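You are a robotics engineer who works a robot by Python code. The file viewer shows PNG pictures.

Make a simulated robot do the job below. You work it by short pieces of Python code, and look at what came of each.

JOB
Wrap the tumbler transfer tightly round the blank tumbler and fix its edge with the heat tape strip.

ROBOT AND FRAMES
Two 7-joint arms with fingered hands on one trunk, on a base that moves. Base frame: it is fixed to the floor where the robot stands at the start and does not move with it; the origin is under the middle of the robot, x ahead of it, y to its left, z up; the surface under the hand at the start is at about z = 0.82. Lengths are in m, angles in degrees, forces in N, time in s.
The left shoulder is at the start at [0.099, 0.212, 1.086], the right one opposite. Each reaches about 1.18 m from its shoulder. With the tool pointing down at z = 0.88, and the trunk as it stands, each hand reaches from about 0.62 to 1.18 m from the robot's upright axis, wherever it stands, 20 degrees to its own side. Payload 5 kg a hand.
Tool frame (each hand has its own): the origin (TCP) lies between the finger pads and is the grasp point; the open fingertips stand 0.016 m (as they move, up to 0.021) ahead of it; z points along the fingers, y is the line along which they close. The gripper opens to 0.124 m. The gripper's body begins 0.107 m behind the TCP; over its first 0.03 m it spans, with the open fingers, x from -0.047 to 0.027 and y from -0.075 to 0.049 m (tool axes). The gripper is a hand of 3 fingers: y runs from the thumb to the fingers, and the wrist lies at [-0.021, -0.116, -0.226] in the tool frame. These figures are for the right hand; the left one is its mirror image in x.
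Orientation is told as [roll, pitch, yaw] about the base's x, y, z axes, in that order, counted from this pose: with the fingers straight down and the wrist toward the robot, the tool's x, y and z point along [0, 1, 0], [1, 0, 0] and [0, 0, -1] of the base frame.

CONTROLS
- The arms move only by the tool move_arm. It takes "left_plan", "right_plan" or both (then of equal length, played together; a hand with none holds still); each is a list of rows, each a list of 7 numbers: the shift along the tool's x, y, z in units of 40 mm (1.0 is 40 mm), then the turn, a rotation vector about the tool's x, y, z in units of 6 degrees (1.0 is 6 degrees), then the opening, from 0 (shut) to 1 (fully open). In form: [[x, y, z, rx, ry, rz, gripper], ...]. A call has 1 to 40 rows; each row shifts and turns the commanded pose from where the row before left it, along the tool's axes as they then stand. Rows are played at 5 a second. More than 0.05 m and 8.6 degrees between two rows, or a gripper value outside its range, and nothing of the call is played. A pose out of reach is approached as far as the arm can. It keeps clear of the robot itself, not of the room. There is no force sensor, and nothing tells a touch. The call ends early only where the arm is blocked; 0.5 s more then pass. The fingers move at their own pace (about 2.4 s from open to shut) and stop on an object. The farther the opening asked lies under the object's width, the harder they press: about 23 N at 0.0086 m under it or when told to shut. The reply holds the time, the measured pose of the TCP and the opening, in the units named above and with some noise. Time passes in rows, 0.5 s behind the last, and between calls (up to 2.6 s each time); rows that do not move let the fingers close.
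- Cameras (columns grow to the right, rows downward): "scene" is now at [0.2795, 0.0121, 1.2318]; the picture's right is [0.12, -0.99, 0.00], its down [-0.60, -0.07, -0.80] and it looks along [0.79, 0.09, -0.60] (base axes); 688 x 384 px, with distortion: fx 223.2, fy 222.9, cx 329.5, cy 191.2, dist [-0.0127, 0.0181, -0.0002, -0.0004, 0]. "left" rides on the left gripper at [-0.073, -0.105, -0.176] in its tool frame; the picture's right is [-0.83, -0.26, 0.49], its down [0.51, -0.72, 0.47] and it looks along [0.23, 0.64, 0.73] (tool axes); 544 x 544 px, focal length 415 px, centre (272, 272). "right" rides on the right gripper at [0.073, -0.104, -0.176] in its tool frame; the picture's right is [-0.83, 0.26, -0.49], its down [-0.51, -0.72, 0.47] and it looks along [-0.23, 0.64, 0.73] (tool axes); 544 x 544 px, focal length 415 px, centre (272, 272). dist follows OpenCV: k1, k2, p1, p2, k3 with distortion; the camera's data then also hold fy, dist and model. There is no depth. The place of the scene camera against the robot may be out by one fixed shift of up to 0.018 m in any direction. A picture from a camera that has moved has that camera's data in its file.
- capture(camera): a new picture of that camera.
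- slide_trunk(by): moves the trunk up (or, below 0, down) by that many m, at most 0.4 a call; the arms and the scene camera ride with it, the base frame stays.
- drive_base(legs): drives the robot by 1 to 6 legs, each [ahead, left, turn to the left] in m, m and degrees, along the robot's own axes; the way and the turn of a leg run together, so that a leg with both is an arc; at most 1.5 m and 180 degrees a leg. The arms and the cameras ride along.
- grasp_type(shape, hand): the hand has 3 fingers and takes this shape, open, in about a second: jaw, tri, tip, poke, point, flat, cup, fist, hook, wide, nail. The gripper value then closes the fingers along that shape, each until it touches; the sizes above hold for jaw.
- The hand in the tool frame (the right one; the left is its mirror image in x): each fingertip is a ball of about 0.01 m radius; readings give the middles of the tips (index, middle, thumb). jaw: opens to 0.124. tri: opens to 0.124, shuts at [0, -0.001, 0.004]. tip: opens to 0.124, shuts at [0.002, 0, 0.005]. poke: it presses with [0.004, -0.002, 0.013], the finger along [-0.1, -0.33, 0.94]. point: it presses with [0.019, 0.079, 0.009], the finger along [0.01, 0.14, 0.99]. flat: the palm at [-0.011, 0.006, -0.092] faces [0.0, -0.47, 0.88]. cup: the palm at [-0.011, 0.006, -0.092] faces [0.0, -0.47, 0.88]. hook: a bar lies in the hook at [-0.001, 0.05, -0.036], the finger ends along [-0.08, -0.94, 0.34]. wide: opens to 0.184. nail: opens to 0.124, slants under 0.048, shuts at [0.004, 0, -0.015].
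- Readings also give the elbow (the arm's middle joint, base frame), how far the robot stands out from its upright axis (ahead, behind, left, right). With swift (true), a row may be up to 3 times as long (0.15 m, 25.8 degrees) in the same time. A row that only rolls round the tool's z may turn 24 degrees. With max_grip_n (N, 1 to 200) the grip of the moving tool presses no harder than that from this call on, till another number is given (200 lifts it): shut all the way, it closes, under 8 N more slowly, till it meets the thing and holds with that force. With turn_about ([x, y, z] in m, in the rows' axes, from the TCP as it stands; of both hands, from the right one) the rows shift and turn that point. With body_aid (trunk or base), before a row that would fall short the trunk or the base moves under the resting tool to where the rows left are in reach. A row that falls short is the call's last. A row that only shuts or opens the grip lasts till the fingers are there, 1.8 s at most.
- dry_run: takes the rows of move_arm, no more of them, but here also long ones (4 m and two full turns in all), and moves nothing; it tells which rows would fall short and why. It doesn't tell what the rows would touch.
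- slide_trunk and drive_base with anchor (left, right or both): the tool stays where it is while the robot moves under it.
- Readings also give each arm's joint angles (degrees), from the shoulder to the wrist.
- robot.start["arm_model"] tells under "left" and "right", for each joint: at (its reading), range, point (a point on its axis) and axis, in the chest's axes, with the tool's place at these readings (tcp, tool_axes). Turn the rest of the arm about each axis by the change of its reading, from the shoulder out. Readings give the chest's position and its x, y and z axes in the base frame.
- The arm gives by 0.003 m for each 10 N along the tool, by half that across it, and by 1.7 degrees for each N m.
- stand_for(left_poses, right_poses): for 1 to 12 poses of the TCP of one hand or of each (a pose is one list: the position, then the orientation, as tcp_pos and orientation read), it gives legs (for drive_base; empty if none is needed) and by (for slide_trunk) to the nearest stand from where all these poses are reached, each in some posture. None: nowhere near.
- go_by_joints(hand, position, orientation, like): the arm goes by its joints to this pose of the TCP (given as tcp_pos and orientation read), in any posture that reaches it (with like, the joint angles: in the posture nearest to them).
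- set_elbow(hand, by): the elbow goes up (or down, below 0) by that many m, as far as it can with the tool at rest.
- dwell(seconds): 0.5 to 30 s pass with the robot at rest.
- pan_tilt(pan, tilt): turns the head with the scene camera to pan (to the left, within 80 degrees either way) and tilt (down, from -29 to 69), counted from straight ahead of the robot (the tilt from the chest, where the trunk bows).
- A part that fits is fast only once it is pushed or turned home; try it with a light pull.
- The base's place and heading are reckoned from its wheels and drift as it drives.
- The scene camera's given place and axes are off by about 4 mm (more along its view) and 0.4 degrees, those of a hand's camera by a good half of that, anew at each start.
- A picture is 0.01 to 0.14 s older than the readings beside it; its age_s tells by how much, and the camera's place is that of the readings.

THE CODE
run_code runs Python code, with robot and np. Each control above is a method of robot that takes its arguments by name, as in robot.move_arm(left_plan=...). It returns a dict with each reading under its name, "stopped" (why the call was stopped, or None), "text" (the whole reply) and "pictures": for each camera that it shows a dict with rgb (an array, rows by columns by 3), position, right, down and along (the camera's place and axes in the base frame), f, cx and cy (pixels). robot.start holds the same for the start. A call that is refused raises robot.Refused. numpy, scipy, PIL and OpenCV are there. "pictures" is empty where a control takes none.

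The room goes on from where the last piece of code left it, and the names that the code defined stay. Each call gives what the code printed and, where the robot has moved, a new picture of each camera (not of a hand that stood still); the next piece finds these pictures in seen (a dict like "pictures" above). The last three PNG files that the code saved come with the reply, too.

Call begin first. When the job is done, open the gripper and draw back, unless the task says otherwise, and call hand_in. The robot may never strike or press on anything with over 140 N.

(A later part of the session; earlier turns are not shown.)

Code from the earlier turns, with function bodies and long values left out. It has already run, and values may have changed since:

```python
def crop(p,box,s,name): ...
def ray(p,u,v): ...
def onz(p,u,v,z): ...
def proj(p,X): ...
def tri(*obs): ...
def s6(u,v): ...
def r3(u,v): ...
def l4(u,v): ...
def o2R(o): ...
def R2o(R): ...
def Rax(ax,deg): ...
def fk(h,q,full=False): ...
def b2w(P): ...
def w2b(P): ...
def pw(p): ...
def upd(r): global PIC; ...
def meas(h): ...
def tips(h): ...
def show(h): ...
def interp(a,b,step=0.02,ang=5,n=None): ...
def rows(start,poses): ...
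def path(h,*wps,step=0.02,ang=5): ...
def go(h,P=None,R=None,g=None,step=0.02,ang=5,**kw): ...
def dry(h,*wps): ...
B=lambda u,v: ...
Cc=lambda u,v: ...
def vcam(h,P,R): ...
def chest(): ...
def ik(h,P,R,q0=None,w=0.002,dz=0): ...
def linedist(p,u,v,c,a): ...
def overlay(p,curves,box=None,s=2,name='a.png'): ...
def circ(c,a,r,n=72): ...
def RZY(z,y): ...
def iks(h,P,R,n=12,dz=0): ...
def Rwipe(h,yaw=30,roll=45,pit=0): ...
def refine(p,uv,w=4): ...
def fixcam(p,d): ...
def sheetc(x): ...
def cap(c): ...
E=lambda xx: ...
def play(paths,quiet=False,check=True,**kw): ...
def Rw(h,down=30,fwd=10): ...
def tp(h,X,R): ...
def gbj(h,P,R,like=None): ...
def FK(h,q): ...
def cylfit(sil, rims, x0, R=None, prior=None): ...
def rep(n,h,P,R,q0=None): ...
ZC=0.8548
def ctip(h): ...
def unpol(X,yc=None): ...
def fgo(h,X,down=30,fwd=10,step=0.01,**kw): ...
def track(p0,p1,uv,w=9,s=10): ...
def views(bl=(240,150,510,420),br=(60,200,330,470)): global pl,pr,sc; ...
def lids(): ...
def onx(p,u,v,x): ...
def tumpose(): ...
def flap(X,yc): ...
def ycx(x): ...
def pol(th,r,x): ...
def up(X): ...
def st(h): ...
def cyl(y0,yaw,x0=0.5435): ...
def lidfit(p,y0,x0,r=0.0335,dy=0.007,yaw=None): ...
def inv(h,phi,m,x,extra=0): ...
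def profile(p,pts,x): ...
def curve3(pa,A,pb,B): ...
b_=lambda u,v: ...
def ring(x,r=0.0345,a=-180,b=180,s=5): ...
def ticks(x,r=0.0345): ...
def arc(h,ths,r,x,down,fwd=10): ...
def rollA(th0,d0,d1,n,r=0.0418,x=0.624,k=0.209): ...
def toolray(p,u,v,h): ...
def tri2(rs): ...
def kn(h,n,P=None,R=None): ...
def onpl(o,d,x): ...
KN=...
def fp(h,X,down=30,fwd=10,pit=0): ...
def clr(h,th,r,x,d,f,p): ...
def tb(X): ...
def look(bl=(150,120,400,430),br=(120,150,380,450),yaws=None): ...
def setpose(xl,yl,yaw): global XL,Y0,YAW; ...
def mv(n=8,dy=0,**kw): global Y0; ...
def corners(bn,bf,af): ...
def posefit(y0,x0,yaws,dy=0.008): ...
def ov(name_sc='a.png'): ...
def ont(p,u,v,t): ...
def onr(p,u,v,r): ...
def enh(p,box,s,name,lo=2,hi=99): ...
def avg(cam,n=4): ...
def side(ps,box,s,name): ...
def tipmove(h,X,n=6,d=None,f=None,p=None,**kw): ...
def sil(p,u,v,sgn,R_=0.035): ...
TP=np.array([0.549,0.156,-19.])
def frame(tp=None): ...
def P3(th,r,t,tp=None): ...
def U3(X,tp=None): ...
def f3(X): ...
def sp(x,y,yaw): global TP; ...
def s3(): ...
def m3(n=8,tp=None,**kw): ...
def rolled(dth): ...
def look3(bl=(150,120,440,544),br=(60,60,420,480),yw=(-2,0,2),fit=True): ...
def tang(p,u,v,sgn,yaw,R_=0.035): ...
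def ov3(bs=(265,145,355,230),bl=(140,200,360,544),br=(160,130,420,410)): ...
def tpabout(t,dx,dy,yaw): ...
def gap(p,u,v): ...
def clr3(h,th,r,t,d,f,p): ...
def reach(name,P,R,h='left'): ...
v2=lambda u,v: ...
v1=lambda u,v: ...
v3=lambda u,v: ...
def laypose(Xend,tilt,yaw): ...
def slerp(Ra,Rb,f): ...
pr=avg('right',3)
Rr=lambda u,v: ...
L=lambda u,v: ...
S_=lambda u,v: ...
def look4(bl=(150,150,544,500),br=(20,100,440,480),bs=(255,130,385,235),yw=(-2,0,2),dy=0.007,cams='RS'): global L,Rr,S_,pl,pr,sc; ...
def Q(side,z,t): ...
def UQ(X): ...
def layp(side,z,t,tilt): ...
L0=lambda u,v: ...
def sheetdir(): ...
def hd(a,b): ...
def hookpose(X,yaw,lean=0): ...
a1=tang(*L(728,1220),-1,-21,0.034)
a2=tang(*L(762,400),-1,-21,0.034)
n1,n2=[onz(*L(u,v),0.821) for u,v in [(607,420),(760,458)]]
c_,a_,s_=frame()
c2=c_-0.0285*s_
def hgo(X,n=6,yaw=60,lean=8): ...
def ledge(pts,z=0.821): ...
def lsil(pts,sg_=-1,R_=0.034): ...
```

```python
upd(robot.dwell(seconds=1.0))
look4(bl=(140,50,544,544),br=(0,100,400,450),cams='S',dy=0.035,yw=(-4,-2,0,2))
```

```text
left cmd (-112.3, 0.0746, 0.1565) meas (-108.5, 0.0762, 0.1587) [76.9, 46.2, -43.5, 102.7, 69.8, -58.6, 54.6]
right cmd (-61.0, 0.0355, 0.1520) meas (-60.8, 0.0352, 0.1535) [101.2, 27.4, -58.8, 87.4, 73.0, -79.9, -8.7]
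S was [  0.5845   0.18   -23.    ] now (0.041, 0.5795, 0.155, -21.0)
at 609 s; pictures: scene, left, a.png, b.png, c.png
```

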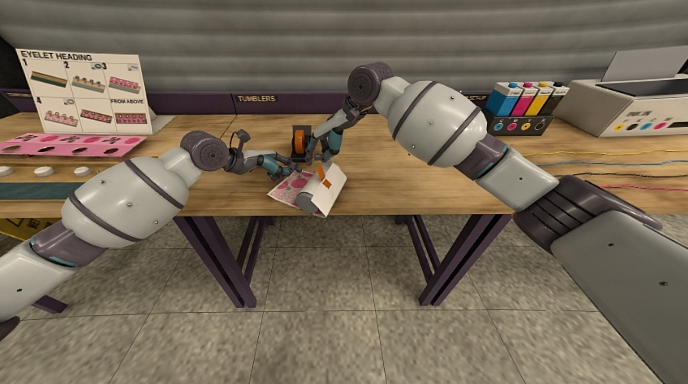

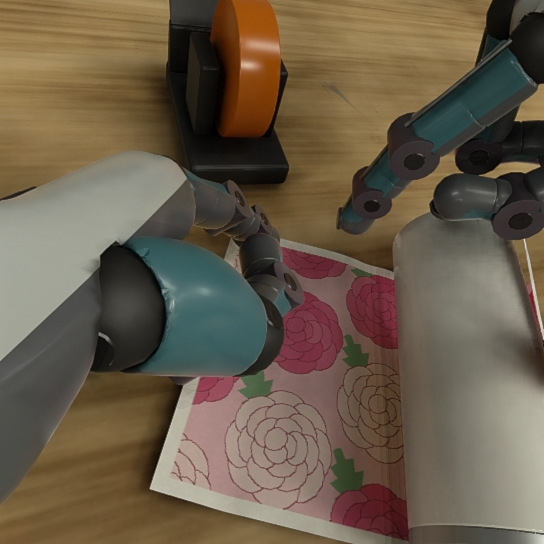

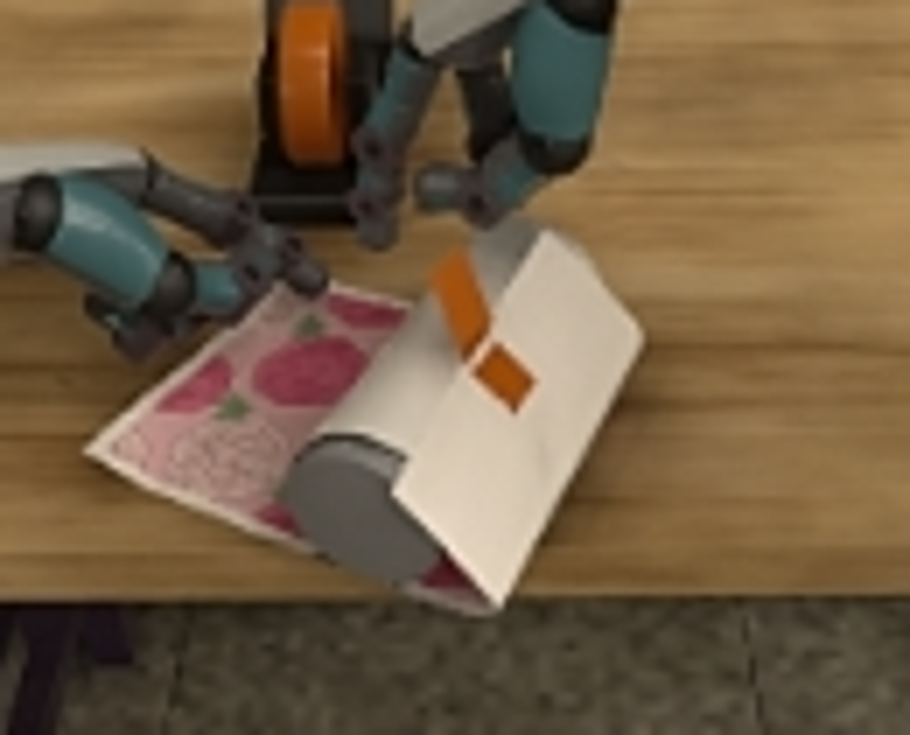

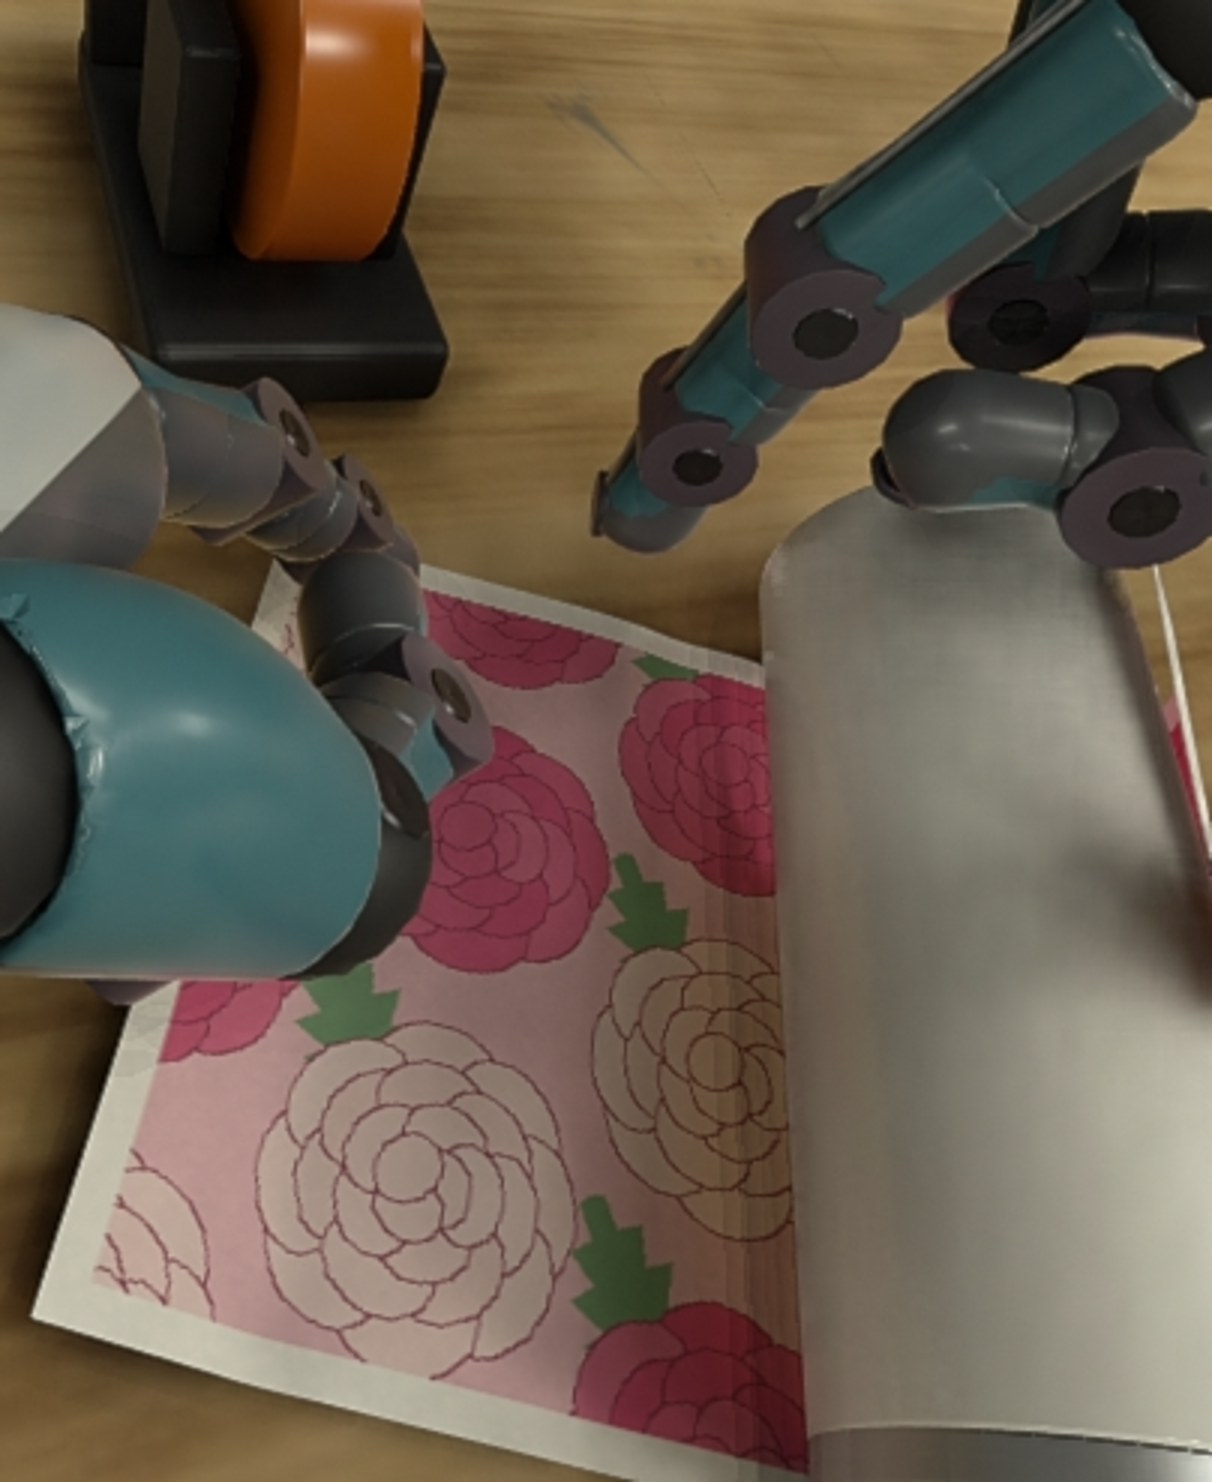

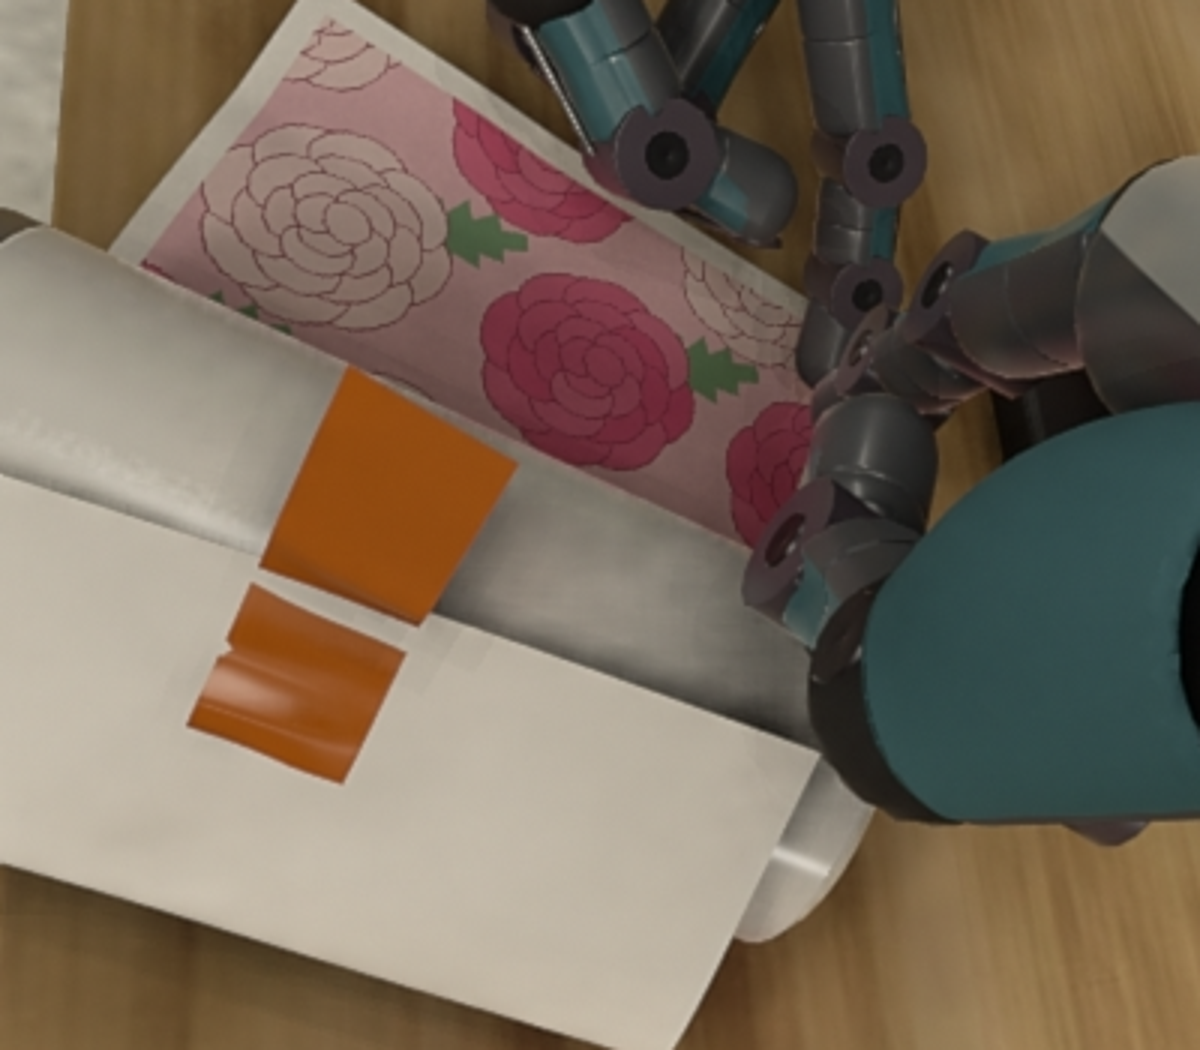

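```python
print(lsil([(808,1420),(762,620)]),ledge([(220,1385),(650,1480)]),ledge([(428,566),(640,625)]))
a1=tang(*L(808,1420),-1,-24,0.034);a2=tang(*L(762,620),-1,-24,0.034);yw=hd(a1,a2);c0=a1-0.016*np.array([np.cos(np.radians(yw)),np.sin(np.radians(yw))]);print(c0,yw)
sp(c0[0],c0[1],yw)
print(lsil([(1120,600),(1208,860)],1))
for nm,obs in [('root near',[Rr(262,568),S_(468,361)]),('root far',[Rr(420,627),S_(491,328)]),('vis near',[Rr(253,583),S_(473,372)]),('vis far',[Rr(405,653),S_(494,341)]),('end near',[Rr(187,725),S_(516,414)]),('end far',[Rr(343,783),S_(537,380)]),('tab near',[Rr(351,366),S_(430,276)]),('tab far',[Rr(518,463),S_(460,246)]),('B far',[Rr(820,750),S_(545,231)])]:
    X,e=tri(*obs);print(nm,UQ(X),f3(X),e)
print('lid ring',f3(onr(*L(1000,1425),0.034)))
crop(pr,(40,200,200,380),7,'a.png')
```

```text
(-23.9, '(side 0.0384 z 0.8548 t 0.0150)', '(side 0.0407 z 0.8548 t 0.1641)') ('(side -0.0747 z 0.8210 t 0.0096)', '(side -0.0085 z 0.8210 t 0.0061)', -26.0) ('(side -0.0598 z 0.8210 t 0.1718)', '(side -0.0097 z 0.8210 t 0.1695)', -25.599999999999994)
[0.5683 0.1455] -23.9
(159.3, '(side -0.0018 z 0.8548 t 0.1552)', '(side 0.0013 z 0.8548 t 0.1007)')
root near (side 0.0161 z 0.8910 t 0.0661) (24.0, 0.0396, 0.0661) [0.0008, 0.0008]
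root far (side 0.0155 z 0.8905 t 0.0893) (23.5, 0.0389, 0.0893) [0.0007, 0.0007]
vis near (side 0.0178 z 0.8865 t 0.0657) (29.3, 0.0363, 0.0657) [0.0002, 0.0002]
vis far (side 0.0174 z 0.8843 t 0.0890) (30.6, 0.0343, 0.0890) [0.0012, 0.0012]
end near (side 0.0362 z 0.8711 t 0.0656) (65.8, 0.0397, 0.0656) [0.0002, 0.0002]
end far (side 0.0359 z 0.8701 t 0.0891) (66.9, 0.0390, 0.0891) [0.0007, 0.0007]
tab near (side 0.0004 z 0.9269 t 0.0671) (0.3, 0.0721, 0.0671) [0.0006, 0.0006]
tab far (side 0.0023 z 0.9260 t 0.0904) (1.9, 0.0712, 0.0904) [0.0009, 0.0009]
B far (side 0.0118 z 0.8954 t 0.1540) (16.2, 0.0422, 0.1540) [0.0004, 0.0004]
lid ring (-49.4, 0.0340, 0.0138)
at 609 s; pictures: a.png
```

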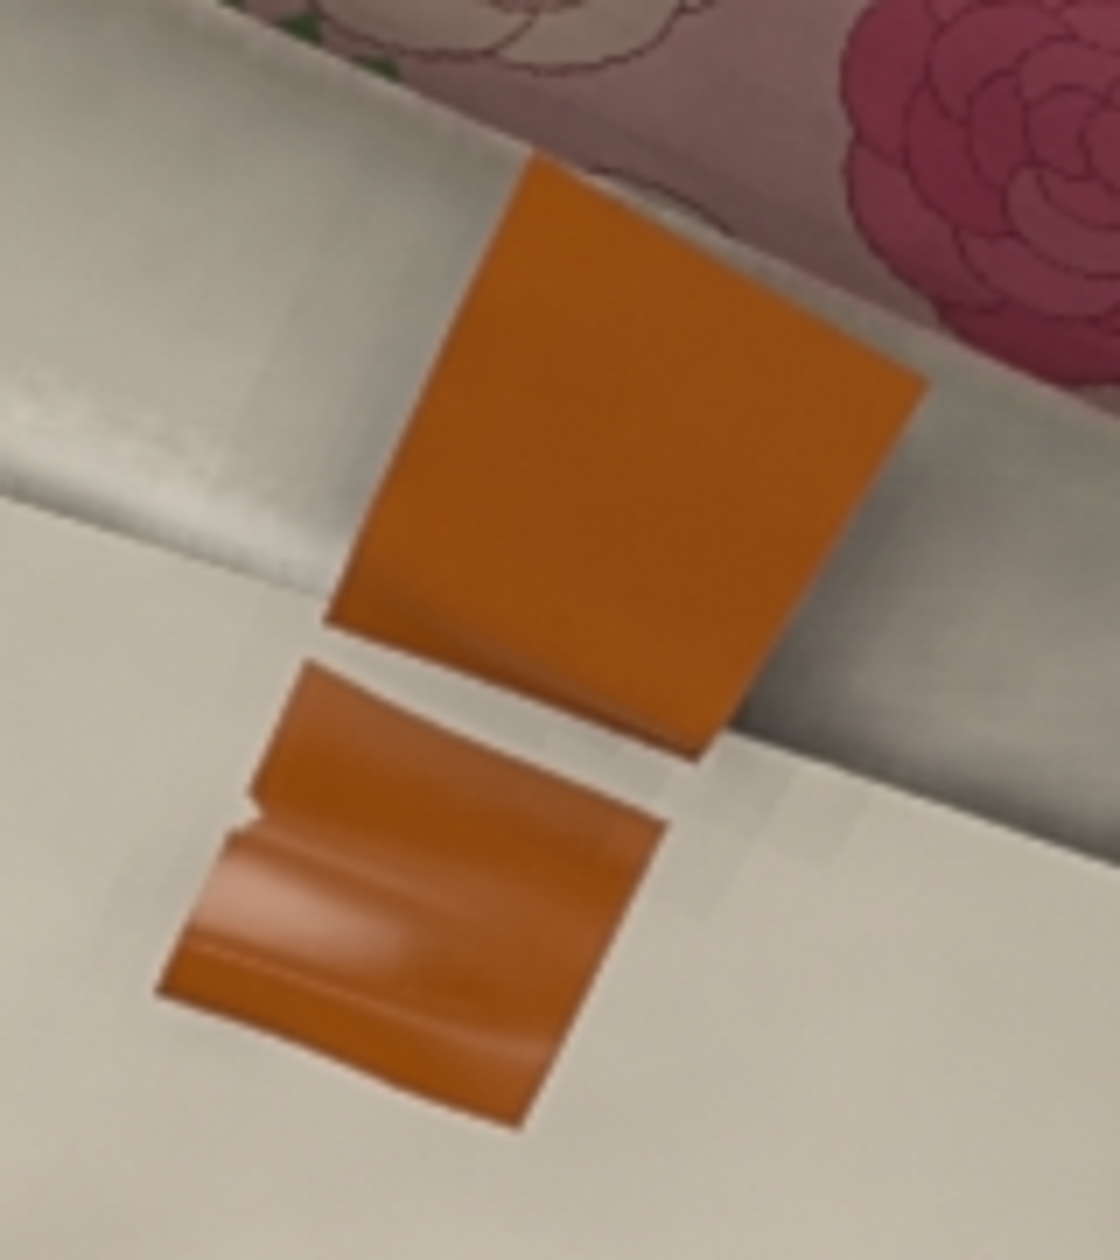

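```python
hgo(P3(-64,0.050,0.150),4)
hgo(P3(-64,0.0435,0.150),5)
print(f3(tips('right')[0]))
c_,a_,s_=frame()
tipmove('left',ctip('left')-0.007*s_,n=7)
print(f3(tips('right')[0]),UQ(tips('left')[0]))
look4(bl=(140,50,544,544),br=(0,100,400,450),cams='',dy=0.012)
```

```text
(-61.5, 0.0428, 0.1500)
(-61.2, 0.0427, 0.1502) (side -0.1190 z 0.8303 t 0.1577)
left cmd (-103.6, 0.1200, 0.1563) meas (-101.6, 0.1215, 0.1577) [77.0, 46.4, -43.2, 102.1, 70.6, -58.6, 53.5]
right cmd (-64.0, 0.0435, 0.1500) meas (-61.2, 0.0427, 0.1502) [99.9, 31.0, -57.6, 91.3, 74.0, -80.6, -8.7]
at 616 s; pictures: scene, right, left, a.png, b.png, c.png
```

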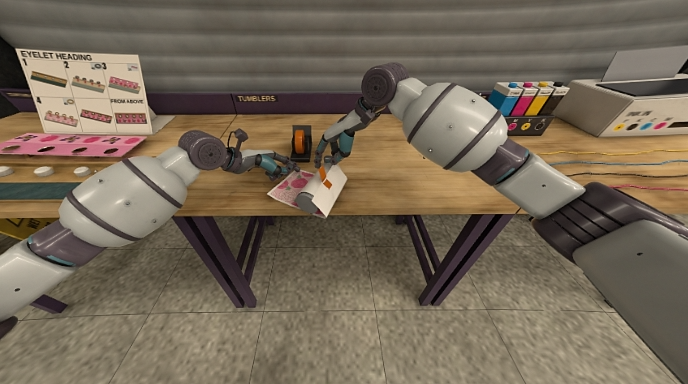

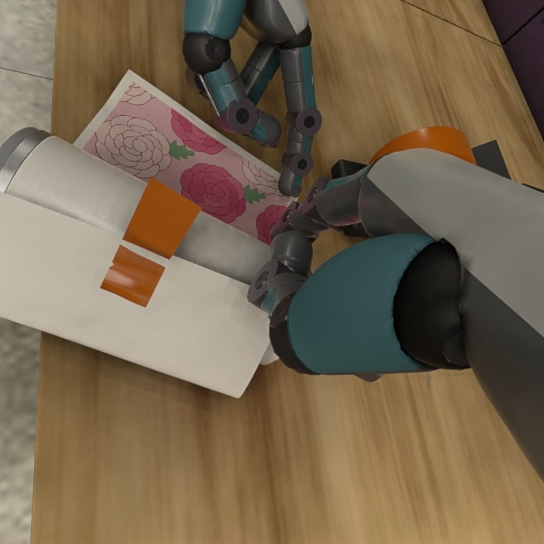

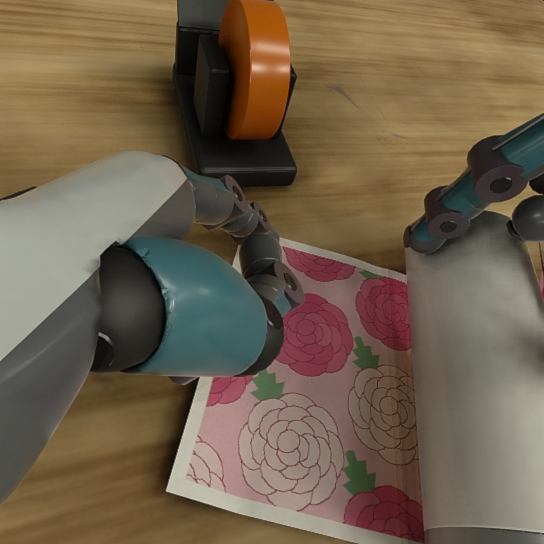

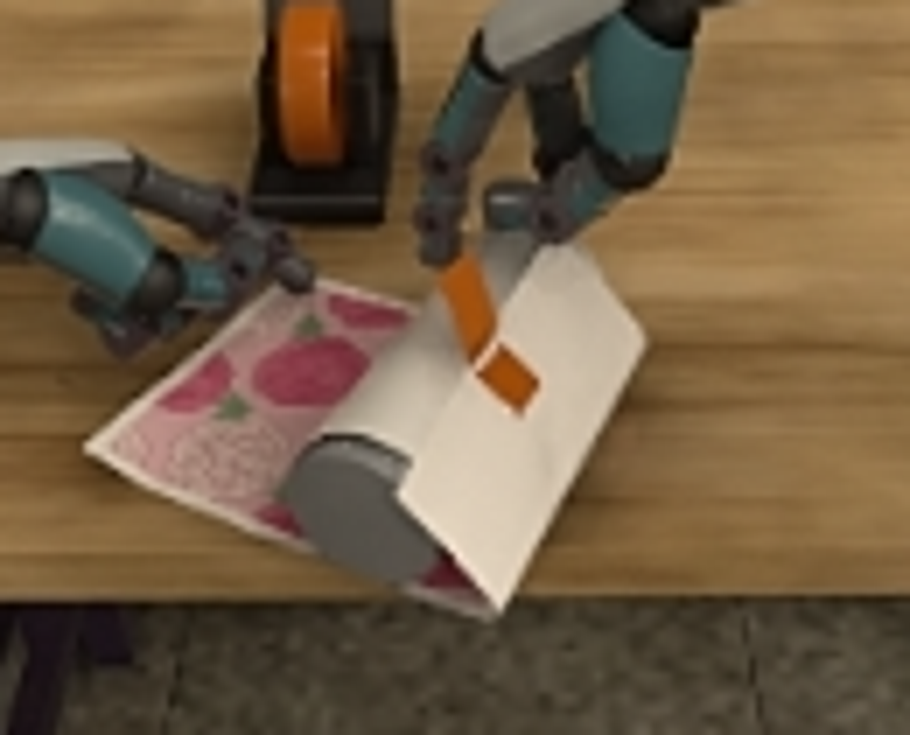

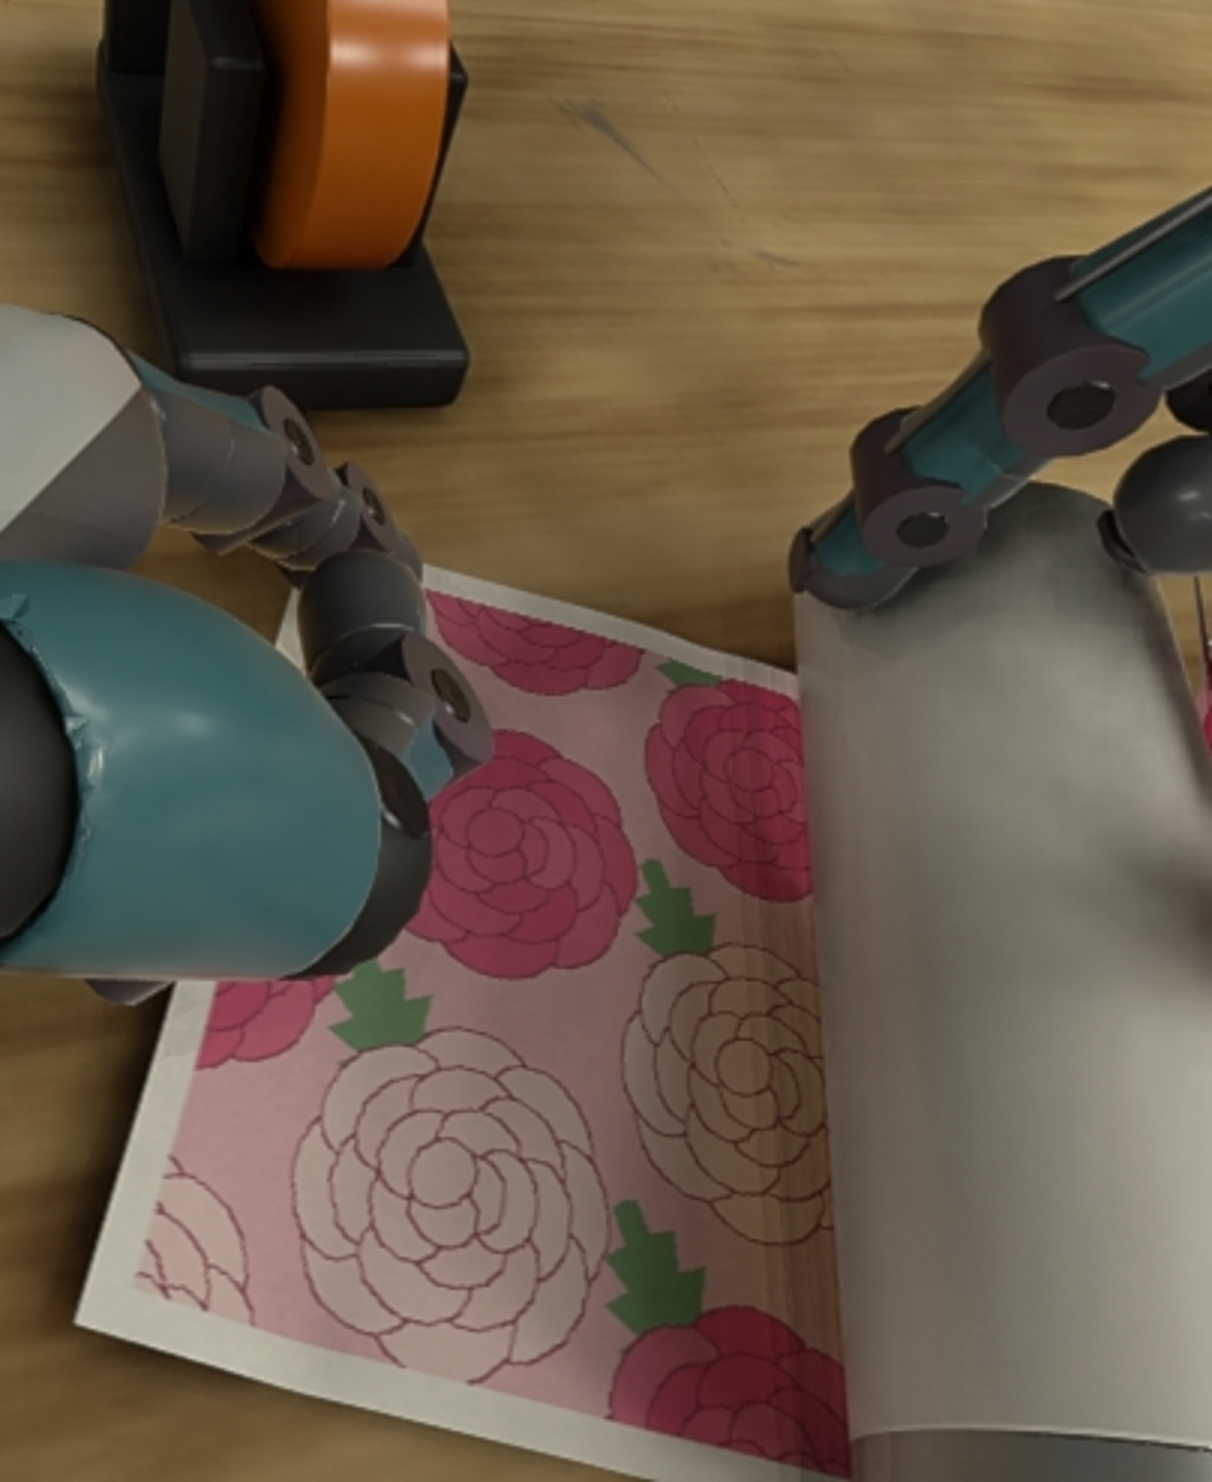

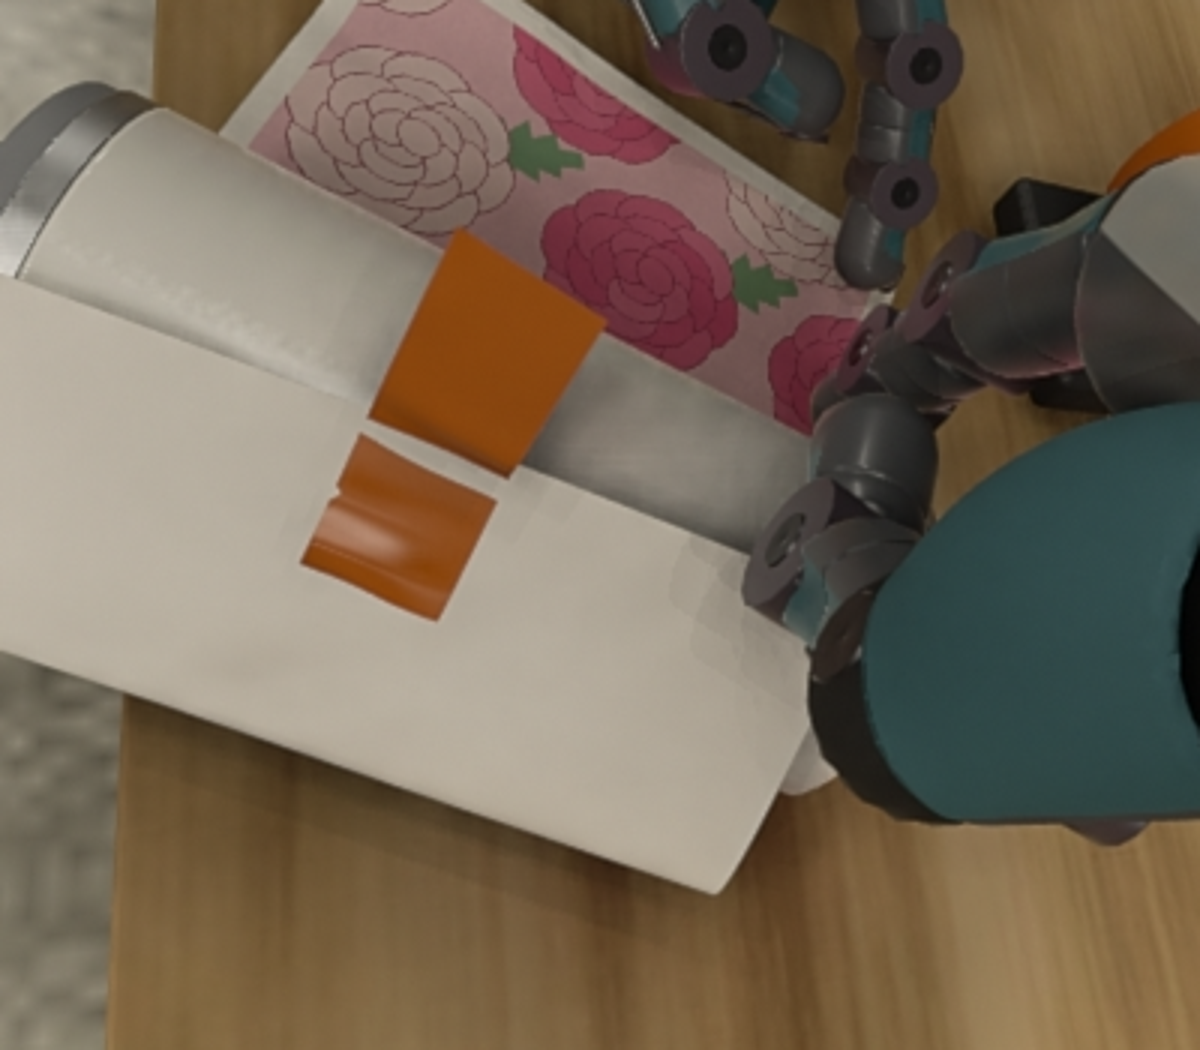

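```python
tipmove('left',Q(-0.112,0.840,0.155),n=2)
tipmove('left',Q(-0.085,0.838,0.150),n=3)
tipmove('left',Q(-0.085,0.8235,0.150),n=4)
hgo(P3(-64,0.0425,0.150),2)
print(f3(tips('right')[0]),UQ(tips('left')[0]),[(n,UQ(kn('left',n))) for n in KN])
s0=avg('scene',2);r0=avg('right',2)
c_,a_,s_=frame()
tipmove('left',ctip('left')-0.007*s_,n=7)
print(f3(tips('right')[0]),UQ(tips('left')[0]))
look4(bl=(140,50,544,544),br=(0,30,400,430),cams='',dy=0.012)
crop(r0,(0,30,400,430),3,'a.png')
```

```text
(-65.6, 0.0421, 0.1516) (side -0.0877 z 0.8295 t 0.1520) [('PIP', '(side -0.1220 z 0.8416 t 0.0934)'), ('DIP', '(side -0.1129 z 0.8575 t 0.0540)'), ('thumb', '(side -0.0930 z 0.8625 t 0.1121)'), ('TJ', '(side -0.0806 z 0.8766 t 0.0927)')]
(-64.8, 0.0421, 0.1513) (side -0.0941 z 0.8292 t 0.1518)
left cmd (-108.8, 0.0972, 0.1500) meas (-105.2, 0.0975, 0.1518) [75.7, 45.8, -43.3, 105.0, 67.7, -58.1, 56.5]
right cmd (-64.0, 0.0425, 0.1500) meas (-64.8, 0.0421, 0.1513) [99.8, 31.0, -57.6, 91.2, 73.9, -80.5, -8.8]
at 625 s; pictures: scene, left, b.png, c.png, a.png
```

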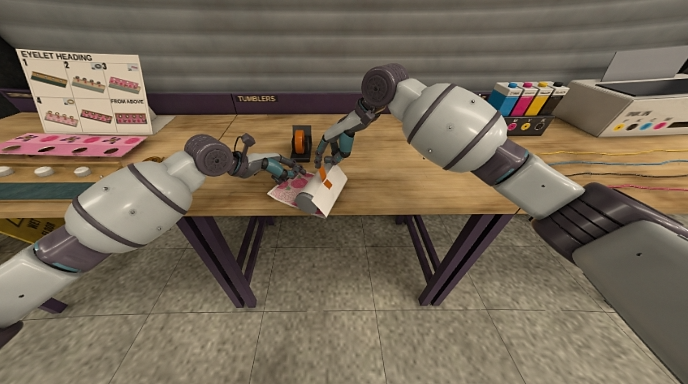

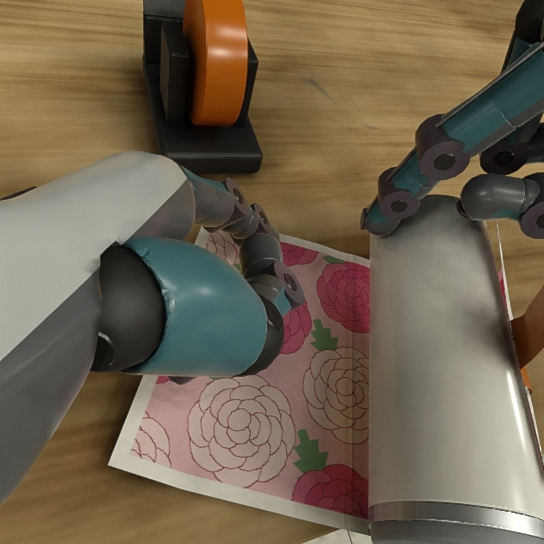

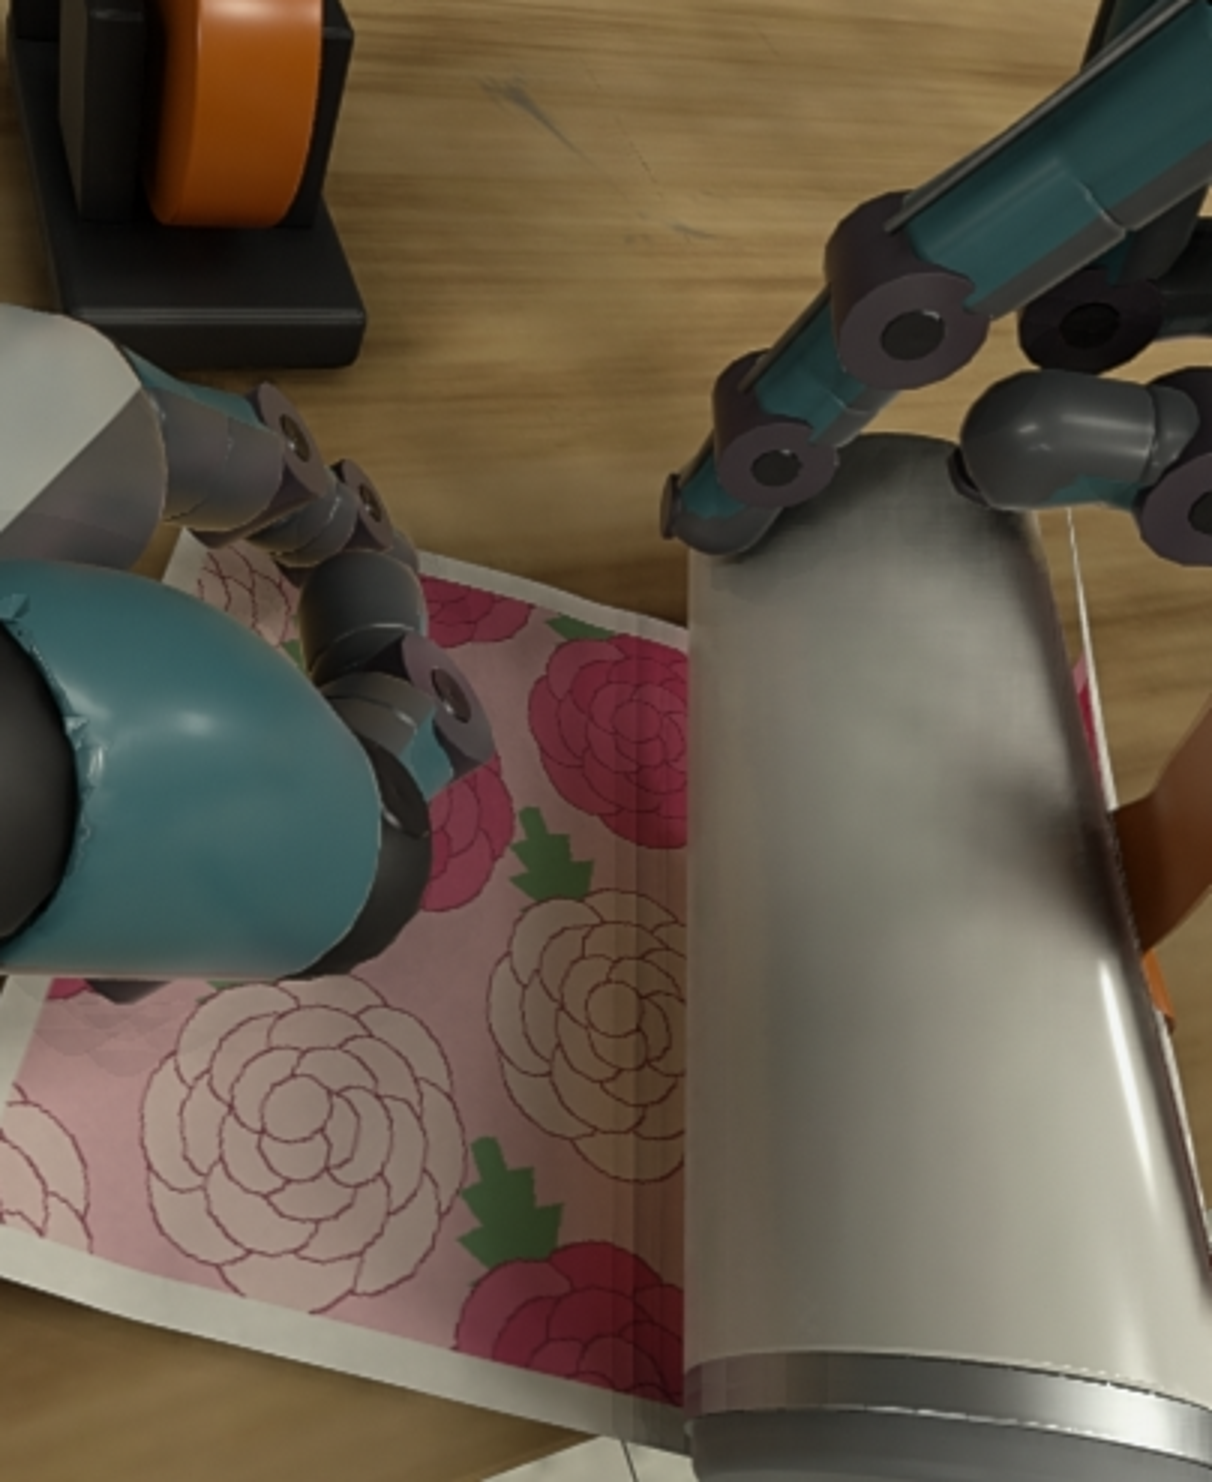

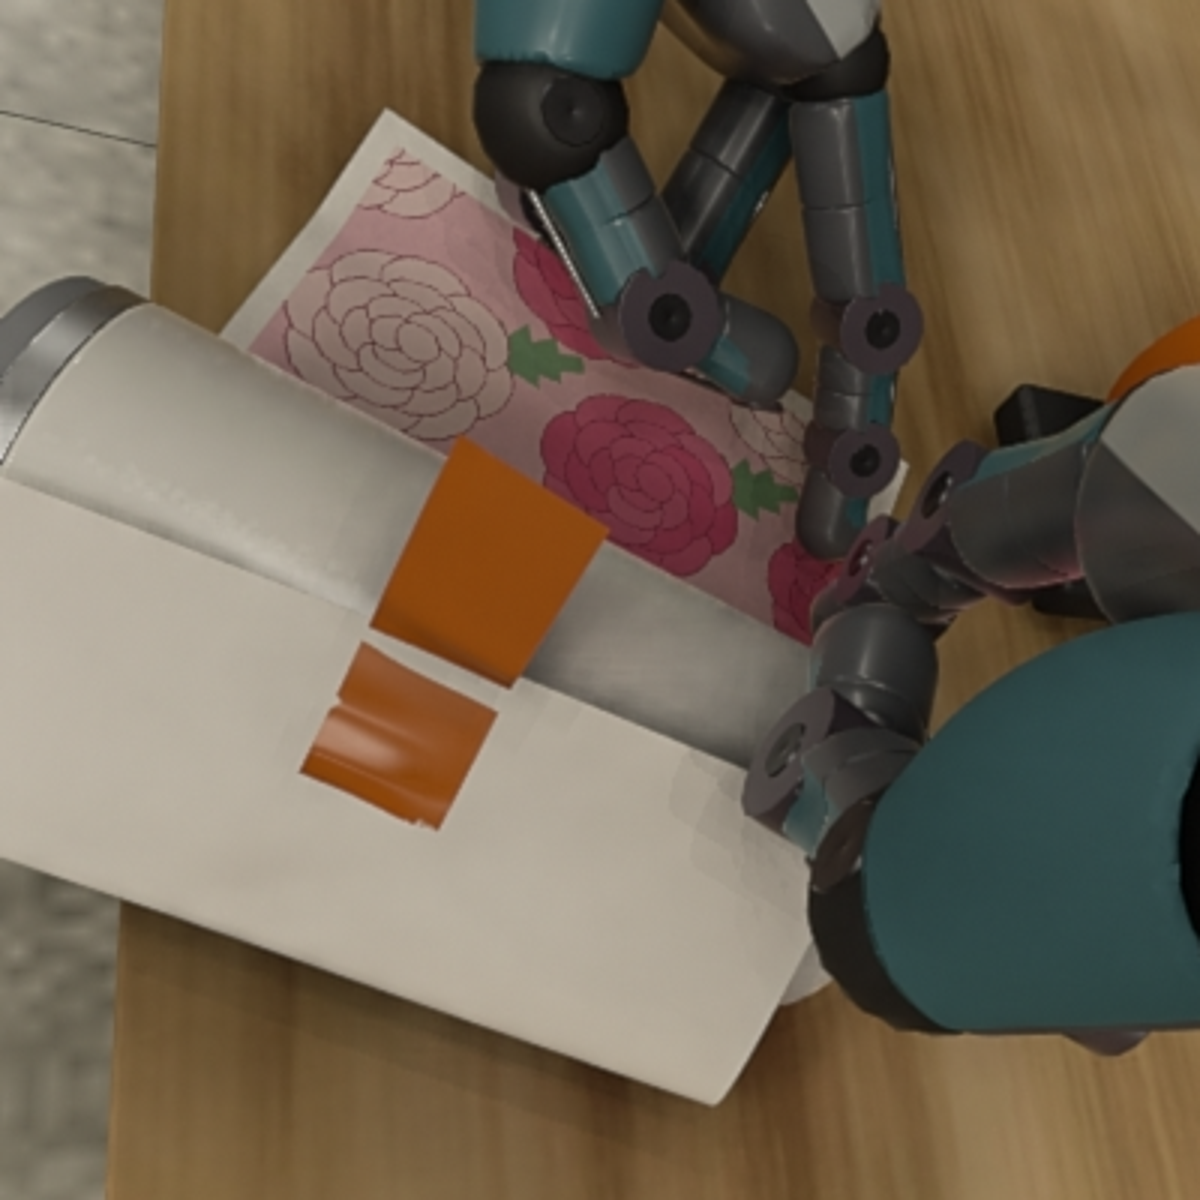

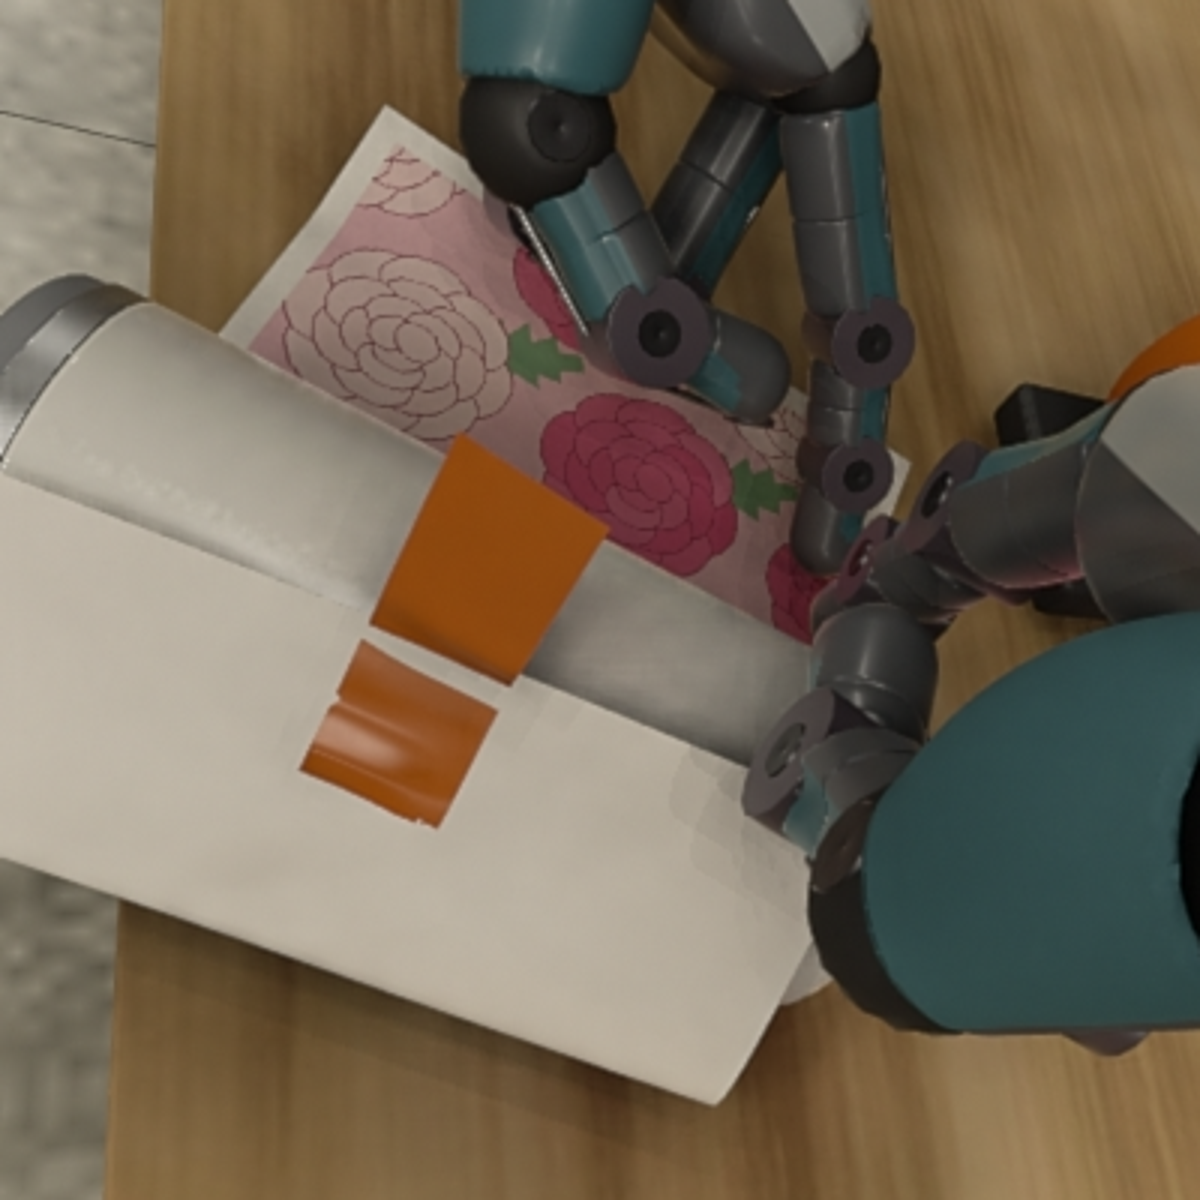

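```python
print(lsil([(686,1350),(688,600)]),ledge([(150,1330),(680,1452)]),ledge([(425,552),(540,583)]))
c_,a_,s_=frame()
hgo(ctip('right')+0.0055*s_+np.array([0,0,-0.0005]),8)
print(UQ(tips('right')[0]),UQ(ctip('right')))
look4(bl=(140,50,544,544),br=(0,30,400,430),cams='',dy=0.012)
```

```text
(-25.2, '(side -0.0010 z 0.8548 t 0.0171)', '(side 0.0023 z 0.8548 t 0.1596)') ('(side -0.1065 z 0.8210 t 0.0107)', '(side -0.0244 z 0.8210 t 0.0068)', -26.599999999999994) ('(side -0.0828 z 0.8210 t 0.1724)', '(side -0.0556 z 0.8210 t 0.1719)', -25.099999999999994)
(side -0.0311 z 0.8722 t 0.1488) (side -0.0327 z 0.8729 t 0.1500)
left cmd (-108.8, 0.0972, 0.1500) meas (-105.8, 0.0961, 0.1531) [75.7, 45.9, -43.3, 105.1, 67.5, -58.2, 56.7]
right cmd (-61.0, 0.0374, 0.1500) meas (-60.8, 0.0356, 0.1488) [99.5, 31.6, -57.3, 91.9, 74.1, -80.6, -8.8]
at 630 s; pictures: scene, right, left, a.png, b.png, c.png
```

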